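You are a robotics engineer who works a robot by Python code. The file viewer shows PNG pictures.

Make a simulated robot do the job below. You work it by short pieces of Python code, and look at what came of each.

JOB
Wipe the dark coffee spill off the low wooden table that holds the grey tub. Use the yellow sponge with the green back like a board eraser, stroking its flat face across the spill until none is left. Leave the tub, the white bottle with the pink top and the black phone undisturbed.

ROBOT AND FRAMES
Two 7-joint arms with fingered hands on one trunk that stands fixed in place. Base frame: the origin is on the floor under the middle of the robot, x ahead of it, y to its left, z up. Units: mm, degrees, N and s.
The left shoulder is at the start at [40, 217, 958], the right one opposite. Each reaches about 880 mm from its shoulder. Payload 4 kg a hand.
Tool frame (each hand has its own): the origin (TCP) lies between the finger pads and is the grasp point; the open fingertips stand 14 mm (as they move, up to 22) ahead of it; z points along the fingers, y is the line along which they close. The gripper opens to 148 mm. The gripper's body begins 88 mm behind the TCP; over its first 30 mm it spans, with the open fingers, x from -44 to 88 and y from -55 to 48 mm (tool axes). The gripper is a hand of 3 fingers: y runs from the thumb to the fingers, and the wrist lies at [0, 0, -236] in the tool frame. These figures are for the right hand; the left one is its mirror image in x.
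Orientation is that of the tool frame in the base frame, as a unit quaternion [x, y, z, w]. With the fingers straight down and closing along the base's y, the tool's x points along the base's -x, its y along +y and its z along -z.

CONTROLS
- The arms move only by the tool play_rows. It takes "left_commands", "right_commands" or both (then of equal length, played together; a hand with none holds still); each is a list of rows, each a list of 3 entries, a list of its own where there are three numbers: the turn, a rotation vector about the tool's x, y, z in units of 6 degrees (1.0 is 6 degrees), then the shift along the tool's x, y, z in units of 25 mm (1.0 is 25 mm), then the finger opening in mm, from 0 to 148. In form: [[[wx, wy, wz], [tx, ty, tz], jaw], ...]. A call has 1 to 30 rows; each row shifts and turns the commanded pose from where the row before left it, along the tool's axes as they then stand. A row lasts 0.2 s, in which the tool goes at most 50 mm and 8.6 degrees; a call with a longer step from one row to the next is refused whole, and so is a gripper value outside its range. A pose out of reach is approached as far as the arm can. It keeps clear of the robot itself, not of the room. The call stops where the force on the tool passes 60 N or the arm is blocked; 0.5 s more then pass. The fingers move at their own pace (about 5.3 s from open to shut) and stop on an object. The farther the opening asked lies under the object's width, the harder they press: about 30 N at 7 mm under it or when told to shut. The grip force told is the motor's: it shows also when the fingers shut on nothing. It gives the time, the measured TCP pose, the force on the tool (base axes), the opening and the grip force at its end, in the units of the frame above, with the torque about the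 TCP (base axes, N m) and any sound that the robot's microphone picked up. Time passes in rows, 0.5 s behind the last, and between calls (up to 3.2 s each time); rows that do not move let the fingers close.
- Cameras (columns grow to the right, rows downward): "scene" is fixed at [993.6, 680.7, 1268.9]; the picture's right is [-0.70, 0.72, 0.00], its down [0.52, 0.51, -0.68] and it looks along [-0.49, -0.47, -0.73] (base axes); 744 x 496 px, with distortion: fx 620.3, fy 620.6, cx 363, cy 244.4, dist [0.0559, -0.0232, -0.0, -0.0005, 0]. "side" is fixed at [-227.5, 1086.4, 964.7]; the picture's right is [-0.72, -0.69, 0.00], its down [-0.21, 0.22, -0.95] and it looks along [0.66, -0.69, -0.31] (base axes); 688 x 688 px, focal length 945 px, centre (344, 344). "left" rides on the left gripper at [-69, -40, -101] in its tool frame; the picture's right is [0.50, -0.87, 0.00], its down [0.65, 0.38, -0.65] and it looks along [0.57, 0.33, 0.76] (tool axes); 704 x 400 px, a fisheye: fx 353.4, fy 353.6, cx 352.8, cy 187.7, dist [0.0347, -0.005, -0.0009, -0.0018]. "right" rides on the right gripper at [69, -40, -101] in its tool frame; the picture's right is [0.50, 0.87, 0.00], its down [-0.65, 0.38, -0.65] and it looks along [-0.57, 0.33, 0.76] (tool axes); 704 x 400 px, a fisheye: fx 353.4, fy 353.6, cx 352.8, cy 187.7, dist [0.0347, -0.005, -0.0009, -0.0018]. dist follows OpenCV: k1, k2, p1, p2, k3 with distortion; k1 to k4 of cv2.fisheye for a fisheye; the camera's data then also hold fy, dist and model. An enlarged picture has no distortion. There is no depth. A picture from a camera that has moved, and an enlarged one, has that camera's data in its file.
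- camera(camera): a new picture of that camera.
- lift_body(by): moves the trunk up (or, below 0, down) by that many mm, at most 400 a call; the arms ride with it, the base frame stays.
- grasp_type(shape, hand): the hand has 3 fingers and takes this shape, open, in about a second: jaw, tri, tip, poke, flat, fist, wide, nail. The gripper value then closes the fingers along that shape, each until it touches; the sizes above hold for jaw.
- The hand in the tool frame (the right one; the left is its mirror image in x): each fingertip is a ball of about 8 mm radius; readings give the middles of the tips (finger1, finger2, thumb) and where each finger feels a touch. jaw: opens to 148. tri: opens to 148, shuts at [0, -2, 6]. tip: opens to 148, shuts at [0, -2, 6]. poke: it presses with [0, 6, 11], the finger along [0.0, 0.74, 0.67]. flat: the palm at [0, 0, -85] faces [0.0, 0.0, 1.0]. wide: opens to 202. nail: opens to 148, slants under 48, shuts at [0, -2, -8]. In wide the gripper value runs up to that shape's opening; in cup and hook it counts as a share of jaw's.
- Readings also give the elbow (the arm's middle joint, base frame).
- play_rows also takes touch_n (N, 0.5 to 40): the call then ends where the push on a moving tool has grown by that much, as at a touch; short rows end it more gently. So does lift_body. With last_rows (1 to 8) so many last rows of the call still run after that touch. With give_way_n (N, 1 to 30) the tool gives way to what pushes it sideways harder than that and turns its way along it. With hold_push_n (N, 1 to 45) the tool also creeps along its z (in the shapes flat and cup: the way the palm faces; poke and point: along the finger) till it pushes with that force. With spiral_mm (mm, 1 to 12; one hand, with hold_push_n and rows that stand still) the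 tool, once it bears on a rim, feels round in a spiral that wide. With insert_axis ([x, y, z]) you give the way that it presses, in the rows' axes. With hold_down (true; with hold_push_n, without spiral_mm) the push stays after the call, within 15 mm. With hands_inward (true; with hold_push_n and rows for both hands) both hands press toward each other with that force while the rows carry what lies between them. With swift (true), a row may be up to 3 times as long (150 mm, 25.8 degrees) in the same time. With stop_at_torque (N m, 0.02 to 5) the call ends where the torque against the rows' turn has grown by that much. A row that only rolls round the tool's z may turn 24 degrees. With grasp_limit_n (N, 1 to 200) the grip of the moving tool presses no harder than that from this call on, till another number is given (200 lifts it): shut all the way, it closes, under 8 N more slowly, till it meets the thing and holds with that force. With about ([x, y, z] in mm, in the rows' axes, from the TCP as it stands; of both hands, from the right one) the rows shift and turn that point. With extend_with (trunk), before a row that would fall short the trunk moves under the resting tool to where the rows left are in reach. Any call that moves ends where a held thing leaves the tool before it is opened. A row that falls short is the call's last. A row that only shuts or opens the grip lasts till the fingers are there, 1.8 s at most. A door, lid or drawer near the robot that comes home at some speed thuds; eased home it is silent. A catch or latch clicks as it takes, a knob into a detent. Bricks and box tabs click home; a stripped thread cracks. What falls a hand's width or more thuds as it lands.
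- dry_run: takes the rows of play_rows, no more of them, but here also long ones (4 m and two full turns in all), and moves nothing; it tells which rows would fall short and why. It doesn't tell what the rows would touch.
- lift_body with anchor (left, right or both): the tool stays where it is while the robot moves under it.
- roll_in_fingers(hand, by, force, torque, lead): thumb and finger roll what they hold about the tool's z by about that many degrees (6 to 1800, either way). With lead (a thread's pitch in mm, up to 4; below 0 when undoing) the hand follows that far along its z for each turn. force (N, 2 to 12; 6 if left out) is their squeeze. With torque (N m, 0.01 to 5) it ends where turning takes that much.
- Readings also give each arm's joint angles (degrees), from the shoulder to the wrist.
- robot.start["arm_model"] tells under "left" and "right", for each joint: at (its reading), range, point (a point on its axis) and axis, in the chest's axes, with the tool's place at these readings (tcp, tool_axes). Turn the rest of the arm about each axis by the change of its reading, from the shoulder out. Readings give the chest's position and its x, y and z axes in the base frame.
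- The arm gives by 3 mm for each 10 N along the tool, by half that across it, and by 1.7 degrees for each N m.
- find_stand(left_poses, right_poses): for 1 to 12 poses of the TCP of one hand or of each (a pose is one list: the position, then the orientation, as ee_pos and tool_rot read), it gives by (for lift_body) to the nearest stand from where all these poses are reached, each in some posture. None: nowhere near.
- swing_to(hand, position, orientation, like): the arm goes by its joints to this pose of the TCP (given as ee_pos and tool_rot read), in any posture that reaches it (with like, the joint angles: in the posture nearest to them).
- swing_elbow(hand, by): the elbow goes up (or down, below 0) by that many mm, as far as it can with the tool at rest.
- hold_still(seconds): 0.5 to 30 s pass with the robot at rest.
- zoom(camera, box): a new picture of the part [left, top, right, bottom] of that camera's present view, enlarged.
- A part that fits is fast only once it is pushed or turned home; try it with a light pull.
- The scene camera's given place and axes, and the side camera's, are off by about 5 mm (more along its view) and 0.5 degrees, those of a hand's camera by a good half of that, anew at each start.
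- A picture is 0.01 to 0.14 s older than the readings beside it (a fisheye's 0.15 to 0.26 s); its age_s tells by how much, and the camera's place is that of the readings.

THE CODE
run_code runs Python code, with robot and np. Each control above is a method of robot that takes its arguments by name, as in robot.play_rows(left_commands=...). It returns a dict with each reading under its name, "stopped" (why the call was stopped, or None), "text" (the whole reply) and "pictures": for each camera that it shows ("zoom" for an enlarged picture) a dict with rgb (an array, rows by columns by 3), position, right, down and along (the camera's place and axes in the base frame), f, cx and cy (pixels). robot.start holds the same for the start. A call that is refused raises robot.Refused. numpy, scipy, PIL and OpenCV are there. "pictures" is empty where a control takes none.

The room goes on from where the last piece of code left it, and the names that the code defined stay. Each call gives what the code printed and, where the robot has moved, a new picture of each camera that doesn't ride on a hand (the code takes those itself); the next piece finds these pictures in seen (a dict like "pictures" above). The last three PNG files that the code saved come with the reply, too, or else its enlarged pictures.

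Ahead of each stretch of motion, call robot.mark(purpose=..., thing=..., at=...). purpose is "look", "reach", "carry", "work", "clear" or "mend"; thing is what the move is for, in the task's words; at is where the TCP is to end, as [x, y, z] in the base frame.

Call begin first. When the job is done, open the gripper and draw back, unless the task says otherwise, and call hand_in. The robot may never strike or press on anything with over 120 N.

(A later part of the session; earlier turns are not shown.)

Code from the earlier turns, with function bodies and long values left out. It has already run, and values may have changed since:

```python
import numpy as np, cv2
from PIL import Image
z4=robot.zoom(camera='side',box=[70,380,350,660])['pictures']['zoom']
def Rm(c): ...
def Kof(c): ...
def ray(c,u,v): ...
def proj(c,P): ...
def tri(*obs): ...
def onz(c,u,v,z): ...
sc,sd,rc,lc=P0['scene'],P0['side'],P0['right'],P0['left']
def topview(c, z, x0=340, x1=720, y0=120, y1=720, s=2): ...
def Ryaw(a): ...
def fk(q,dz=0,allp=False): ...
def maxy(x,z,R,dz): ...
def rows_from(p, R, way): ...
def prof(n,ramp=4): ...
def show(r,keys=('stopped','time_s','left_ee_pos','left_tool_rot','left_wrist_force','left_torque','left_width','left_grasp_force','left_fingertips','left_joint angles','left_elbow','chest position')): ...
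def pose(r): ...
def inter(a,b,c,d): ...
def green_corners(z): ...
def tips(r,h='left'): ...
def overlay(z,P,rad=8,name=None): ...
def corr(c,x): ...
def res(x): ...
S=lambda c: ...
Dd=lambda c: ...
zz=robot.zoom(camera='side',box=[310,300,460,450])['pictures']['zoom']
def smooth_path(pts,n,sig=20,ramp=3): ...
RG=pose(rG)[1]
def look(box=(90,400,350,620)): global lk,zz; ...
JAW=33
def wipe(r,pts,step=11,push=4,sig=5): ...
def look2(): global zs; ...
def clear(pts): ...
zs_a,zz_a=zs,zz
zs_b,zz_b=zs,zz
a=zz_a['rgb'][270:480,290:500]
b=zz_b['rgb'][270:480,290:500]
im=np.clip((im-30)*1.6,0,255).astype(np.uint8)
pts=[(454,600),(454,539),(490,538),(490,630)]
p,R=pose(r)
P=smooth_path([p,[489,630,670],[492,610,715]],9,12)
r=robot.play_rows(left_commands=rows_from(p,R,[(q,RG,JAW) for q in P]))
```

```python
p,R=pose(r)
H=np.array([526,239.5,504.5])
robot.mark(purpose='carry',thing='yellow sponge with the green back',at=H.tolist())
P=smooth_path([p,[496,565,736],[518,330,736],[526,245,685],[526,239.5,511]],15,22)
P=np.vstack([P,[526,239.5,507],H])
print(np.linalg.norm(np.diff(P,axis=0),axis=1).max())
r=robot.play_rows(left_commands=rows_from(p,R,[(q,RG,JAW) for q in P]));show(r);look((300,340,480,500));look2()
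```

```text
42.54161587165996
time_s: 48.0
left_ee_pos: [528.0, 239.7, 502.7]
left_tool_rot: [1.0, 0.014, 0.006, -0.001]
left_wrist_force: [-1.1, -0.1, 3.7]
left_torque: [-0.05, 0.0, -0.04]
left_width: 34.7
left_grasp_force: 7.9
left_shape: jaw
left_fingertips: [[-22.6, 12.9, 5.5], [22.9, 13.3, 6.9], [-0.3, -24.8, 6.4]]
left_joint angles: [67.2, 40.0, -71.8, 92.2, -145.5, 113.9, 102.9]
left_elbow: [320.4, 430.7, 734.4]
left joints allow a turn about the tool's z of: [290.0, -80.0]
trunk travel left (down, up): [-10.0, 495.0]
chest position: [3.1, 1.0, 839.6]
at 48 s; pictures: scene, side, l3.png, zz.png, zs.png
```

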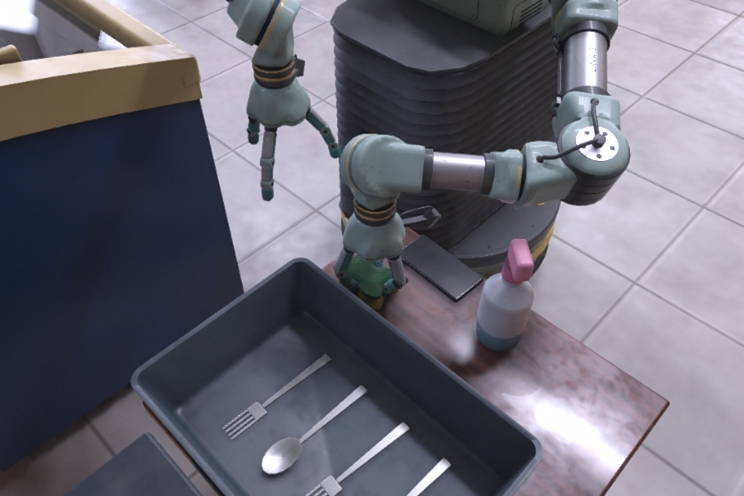

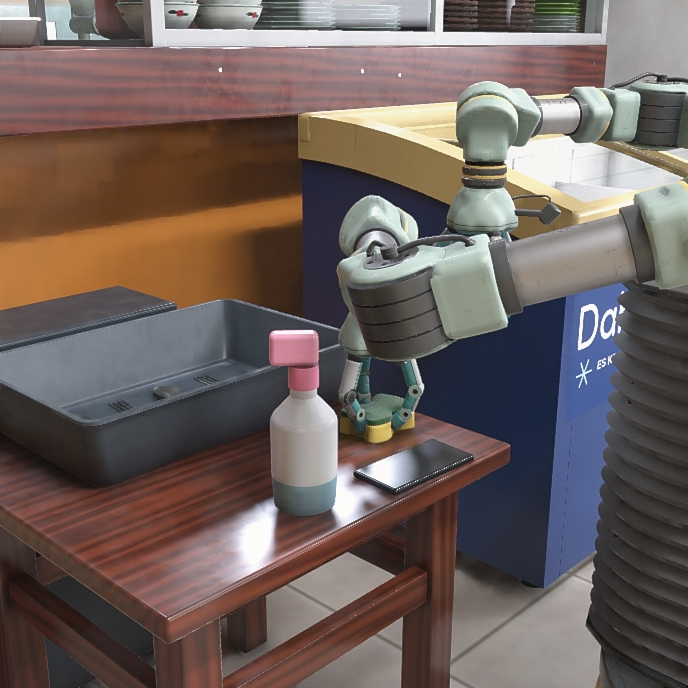

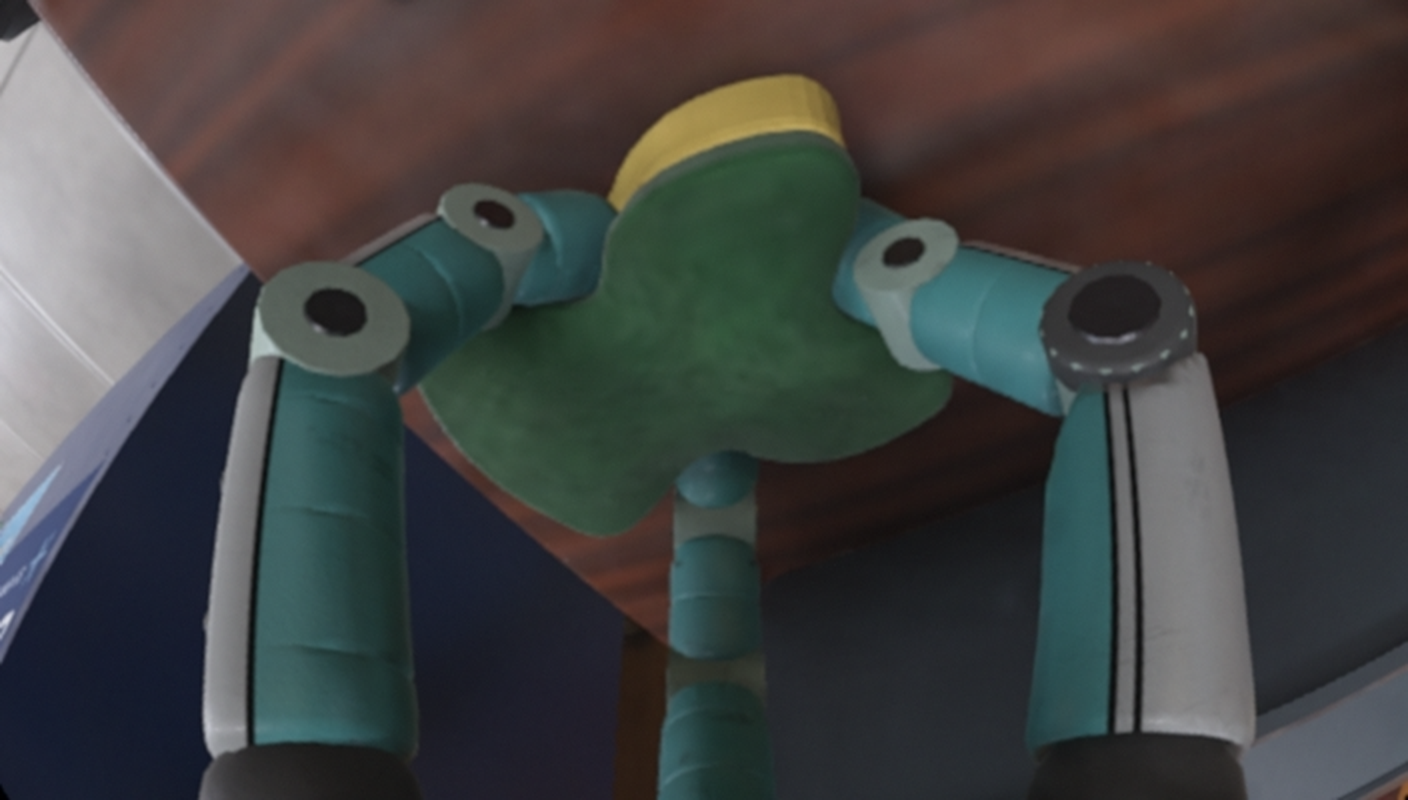

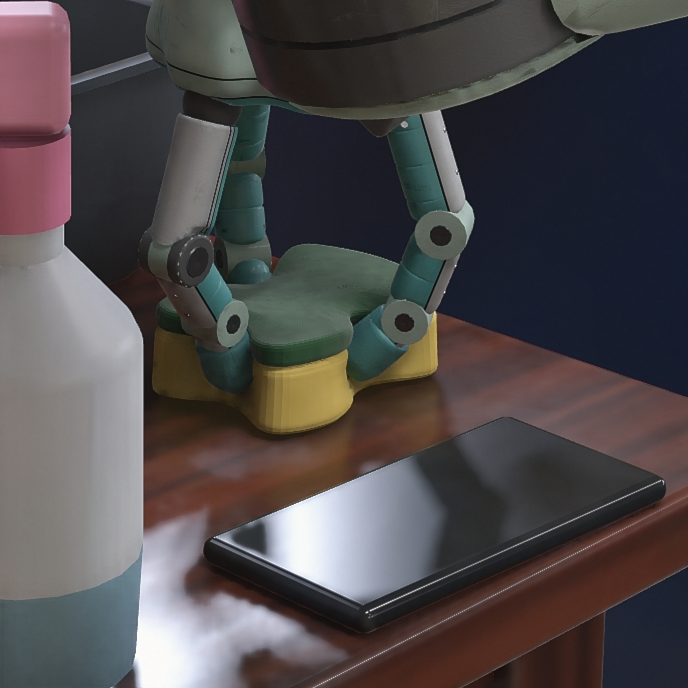

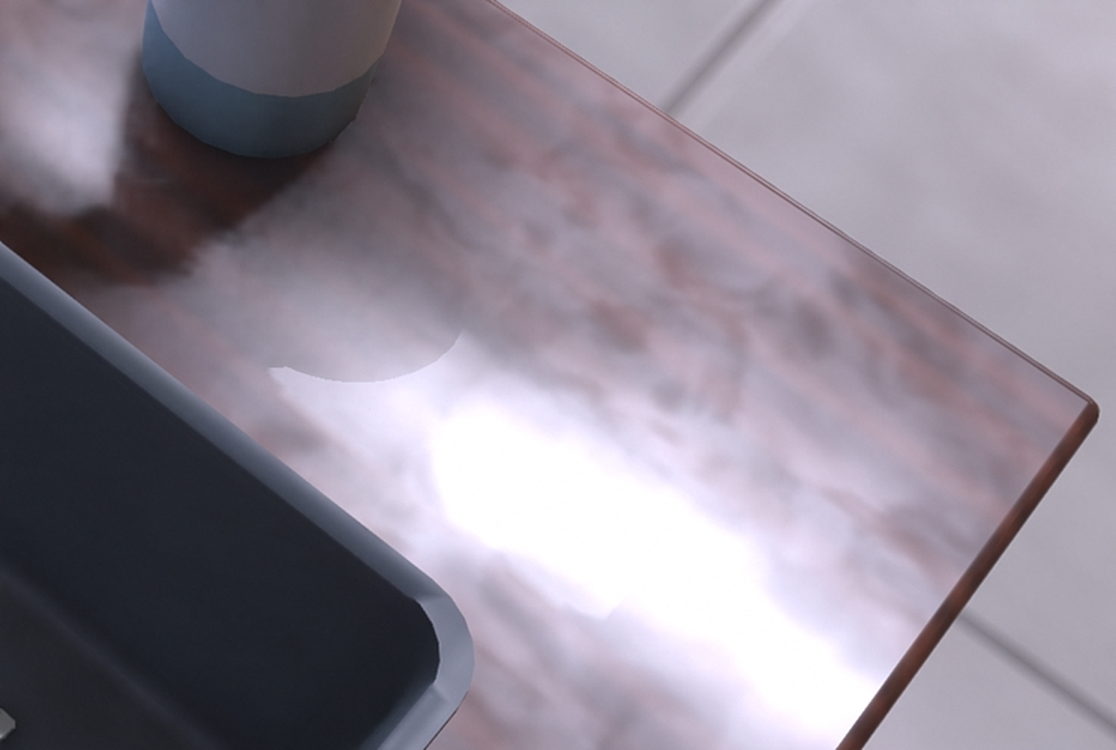

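```python
p,R=pose(r)
robot.mark(purpose='clear',thing='yellow sponge with the green back',at=[505,245,690])
q=p+[-1,0,2]
r=robot.play_rows(left_commands=rows_from(p,R,[(q,R,45),(q,R,102),(q,R,102)]));show(r)
if r['left_width']>92:
    p,R=pose(r)
    P=smooth_path([p,p+[0,0,70],[505,245,690]],9,12)
    r=robot.play_rows(left_commands=rows_from(p,R,[(x,R,102 if x[2]<600 else 148) for x in P]));show(r)
look((300,340,480,500));look2()
```

```text
time_s: 49.5
left_ee_pos: [526.4, 240.0, 502.5]
left_tool_rot: [1.0, 0.013, 0.005, -0.001]
left_wrist_force: [-0.9, 0.6, 0.3]
left_mean force: [-0.14, -0.06, 0.15]
left_torque: [0.01, -0.01, -0.01]
left_width: 104.2
left_grasp_force: 0.1
left_shape: jaw
left_fingertips: [[-50.6, 30.0, 4.7], [50.9, 29.5, 5.5], [-0.1, -59.2, 6.3]]
left_joint angles: [67.1, 40.1, -71.9, 92.7, -145.5, 114.1, 103.1]
left_elbow: [320.4, 430.7, 734.4]
left joints allow a turn about the tool's z of: [290.0, -80.0]
trunk travel left (down, up): [-10.0, 495.0]
chest position: [3.5, 1.2, 839.6]
time_s: 51.7
left_ee_pos: [504.9, 244.7, 692.2]
left_tool_rot: [1.0, 0.013, 0.005, -0.001]
left_wrist_force: [0.9, -0.1, 0.3]
left_torque: [0.0, -0.01, -0.03]
left_width: 148.0
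left_grasp_force: 0.0
left_shape: jaw
left_fingertips: [[-69.9, 40.7, 5.4], [71.3, 41.3, 5.9], [0.5, -81.7, 5.4]]
left_joint angles: [90.6, 43.5, -74.1, 99.0, -137.4, 134.0, 97.6]
left_elbow: [323.9, 447.6, 853.5]
left joints allow a turn about the tool's z of: [280.0, -90.0]
trunk travel left (down, up): [-10.0, 495.0]
chest position: [3.4, 1.2, 839.6]
at 52 s; pictures: scene, side, l3.png, zz.png, zs.png
```

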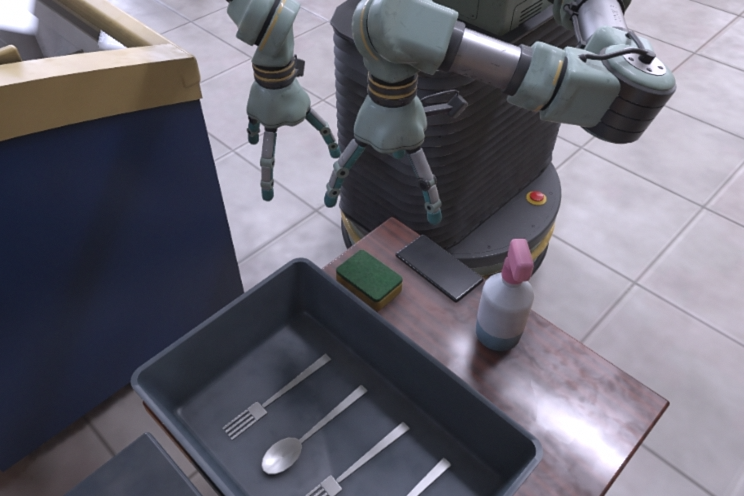

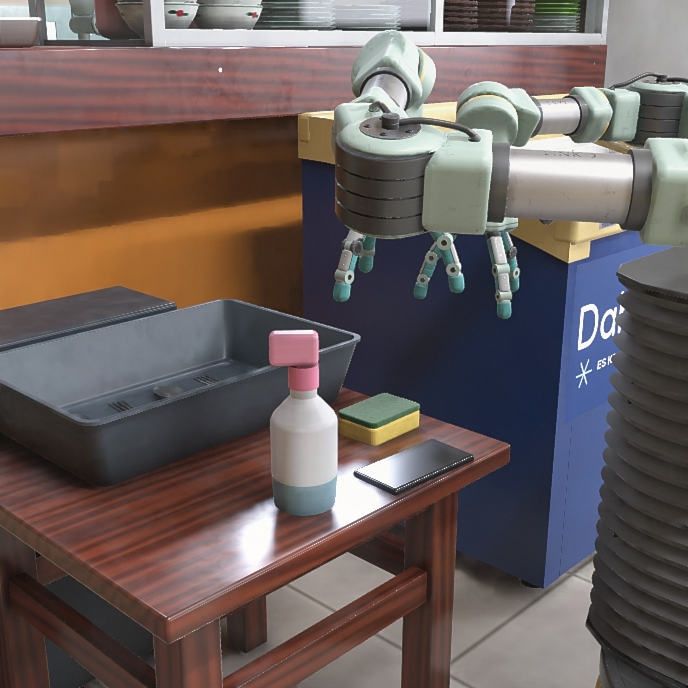

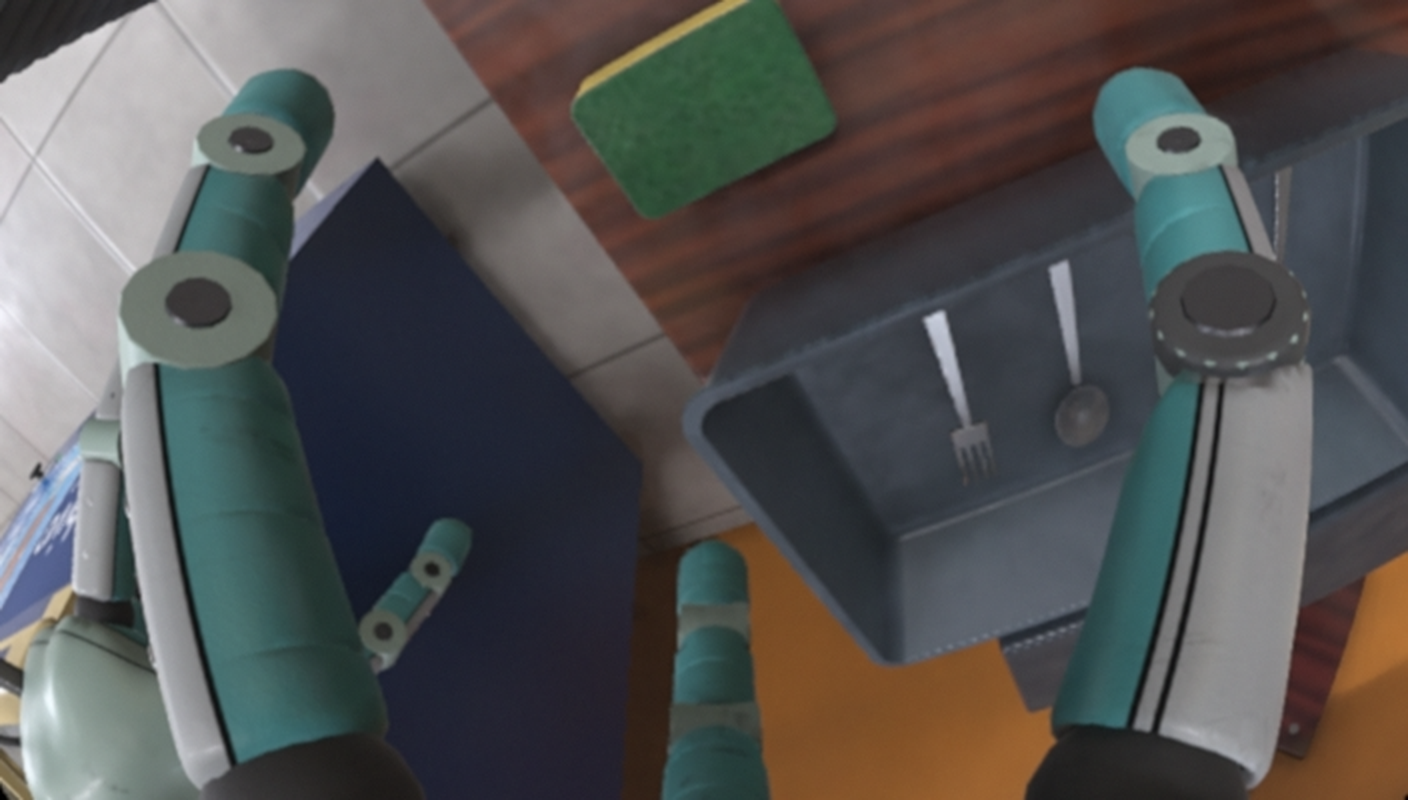

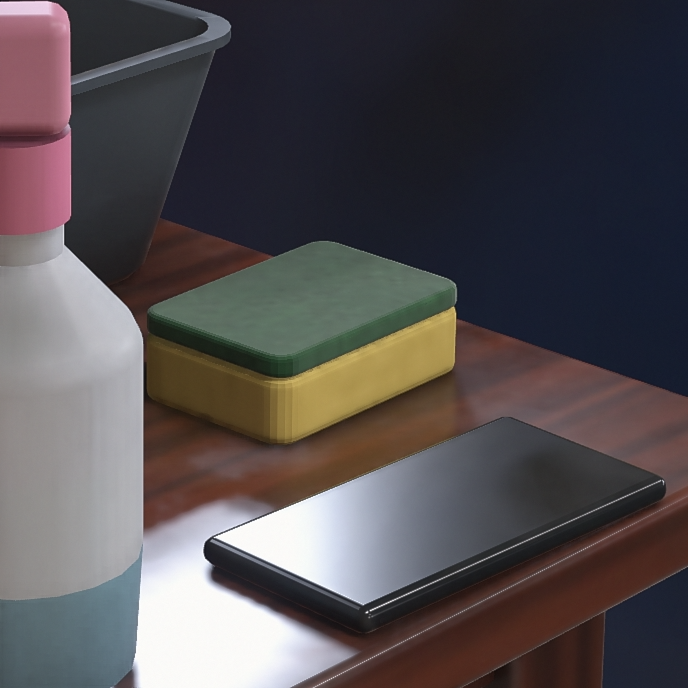

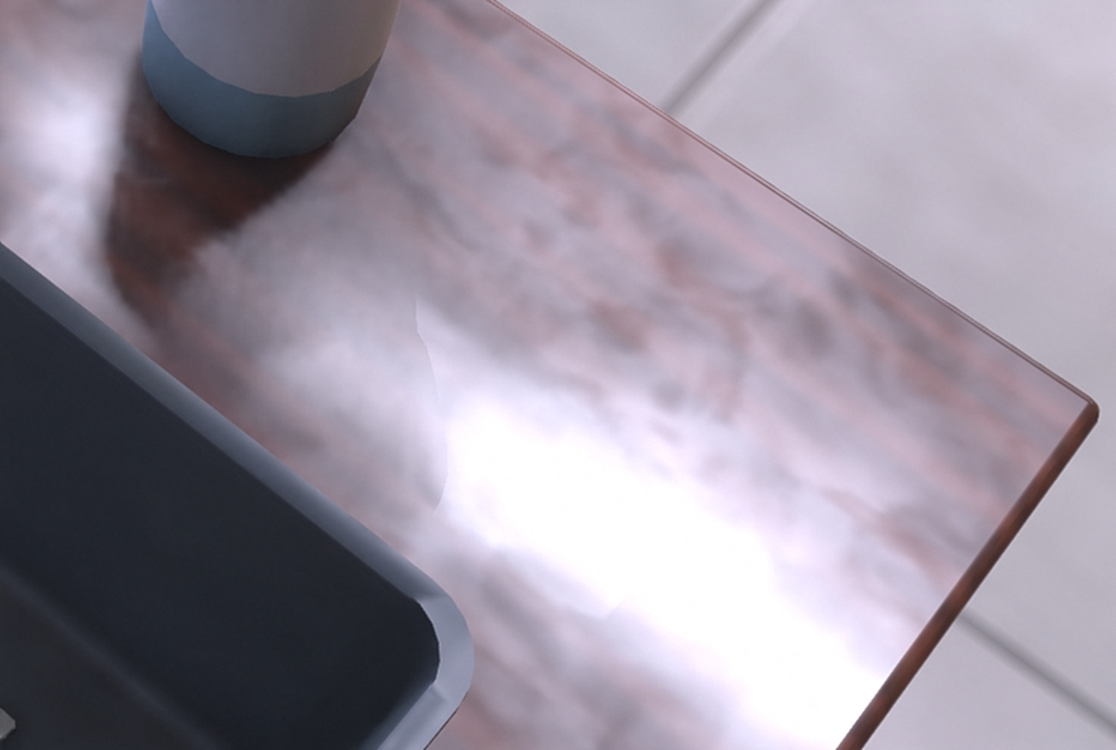

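```python
f4=robot.zoom(camera='side',box=[70,380,350,660])['pictures']['zoom']
Image.fromarray(np.hstack([z4['rgb'],f4['rgb']])).save('f1.png')
d=lambda a,b:np.clip(np.abs(a.astype(int)-b.astype(int))*4,0,255).astype(np.uint8)
Image.fromarray(d(sc['rgb'],seen['scene']['rgb'])).save('f2.png');Image.fromarray(d(sd['rgb'],seen['side']['rgb'])).save('f3.png')
```

```text
at 52 s; pictures: f1.png, f2.png, f3.png
```

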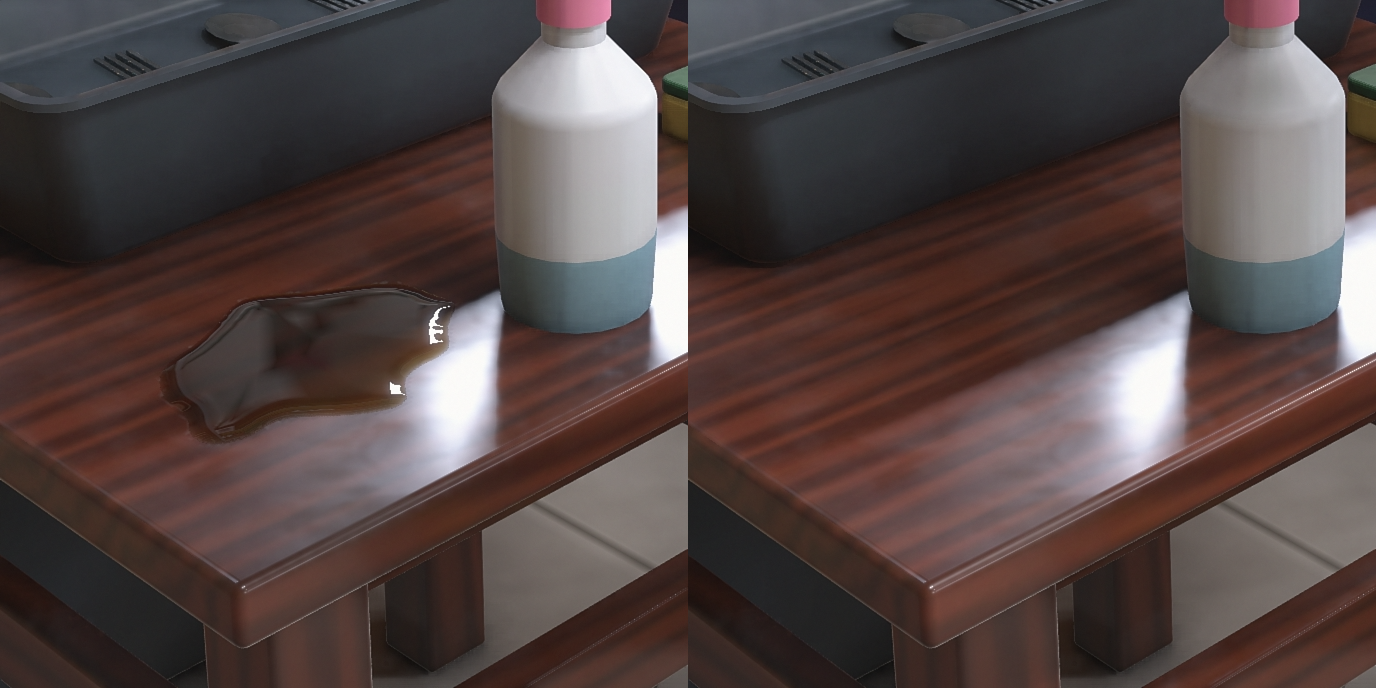

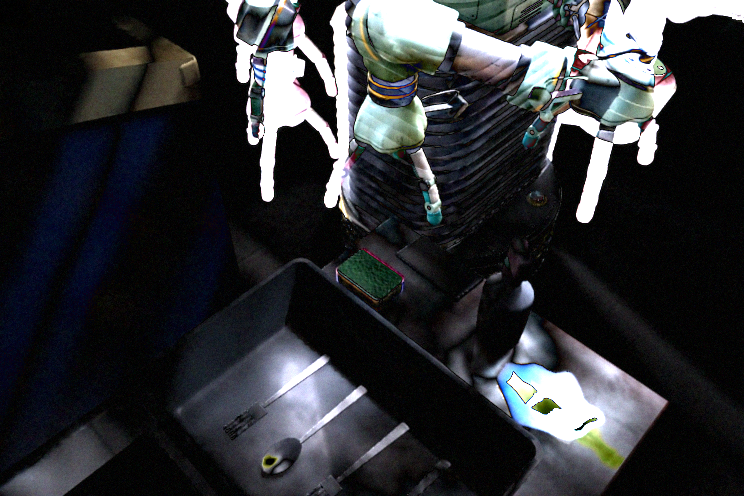

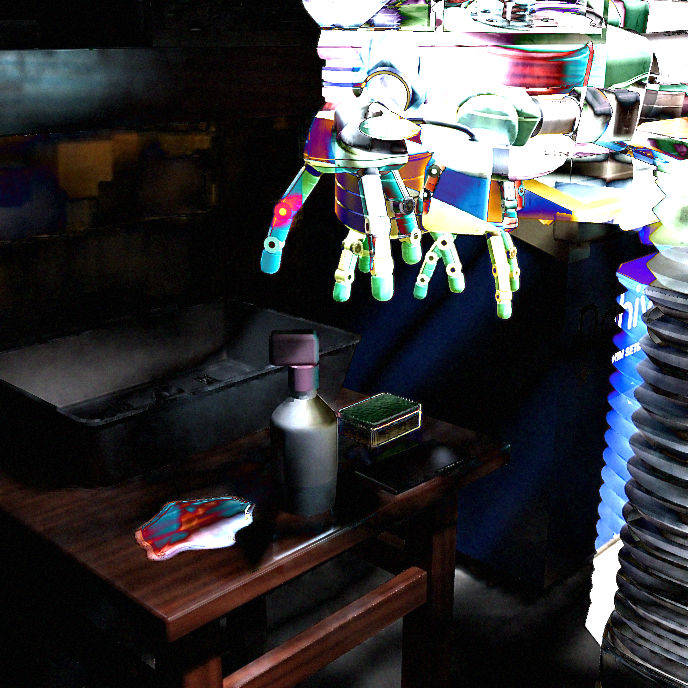

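Request:
hand_in()

```text
Handed in.
```

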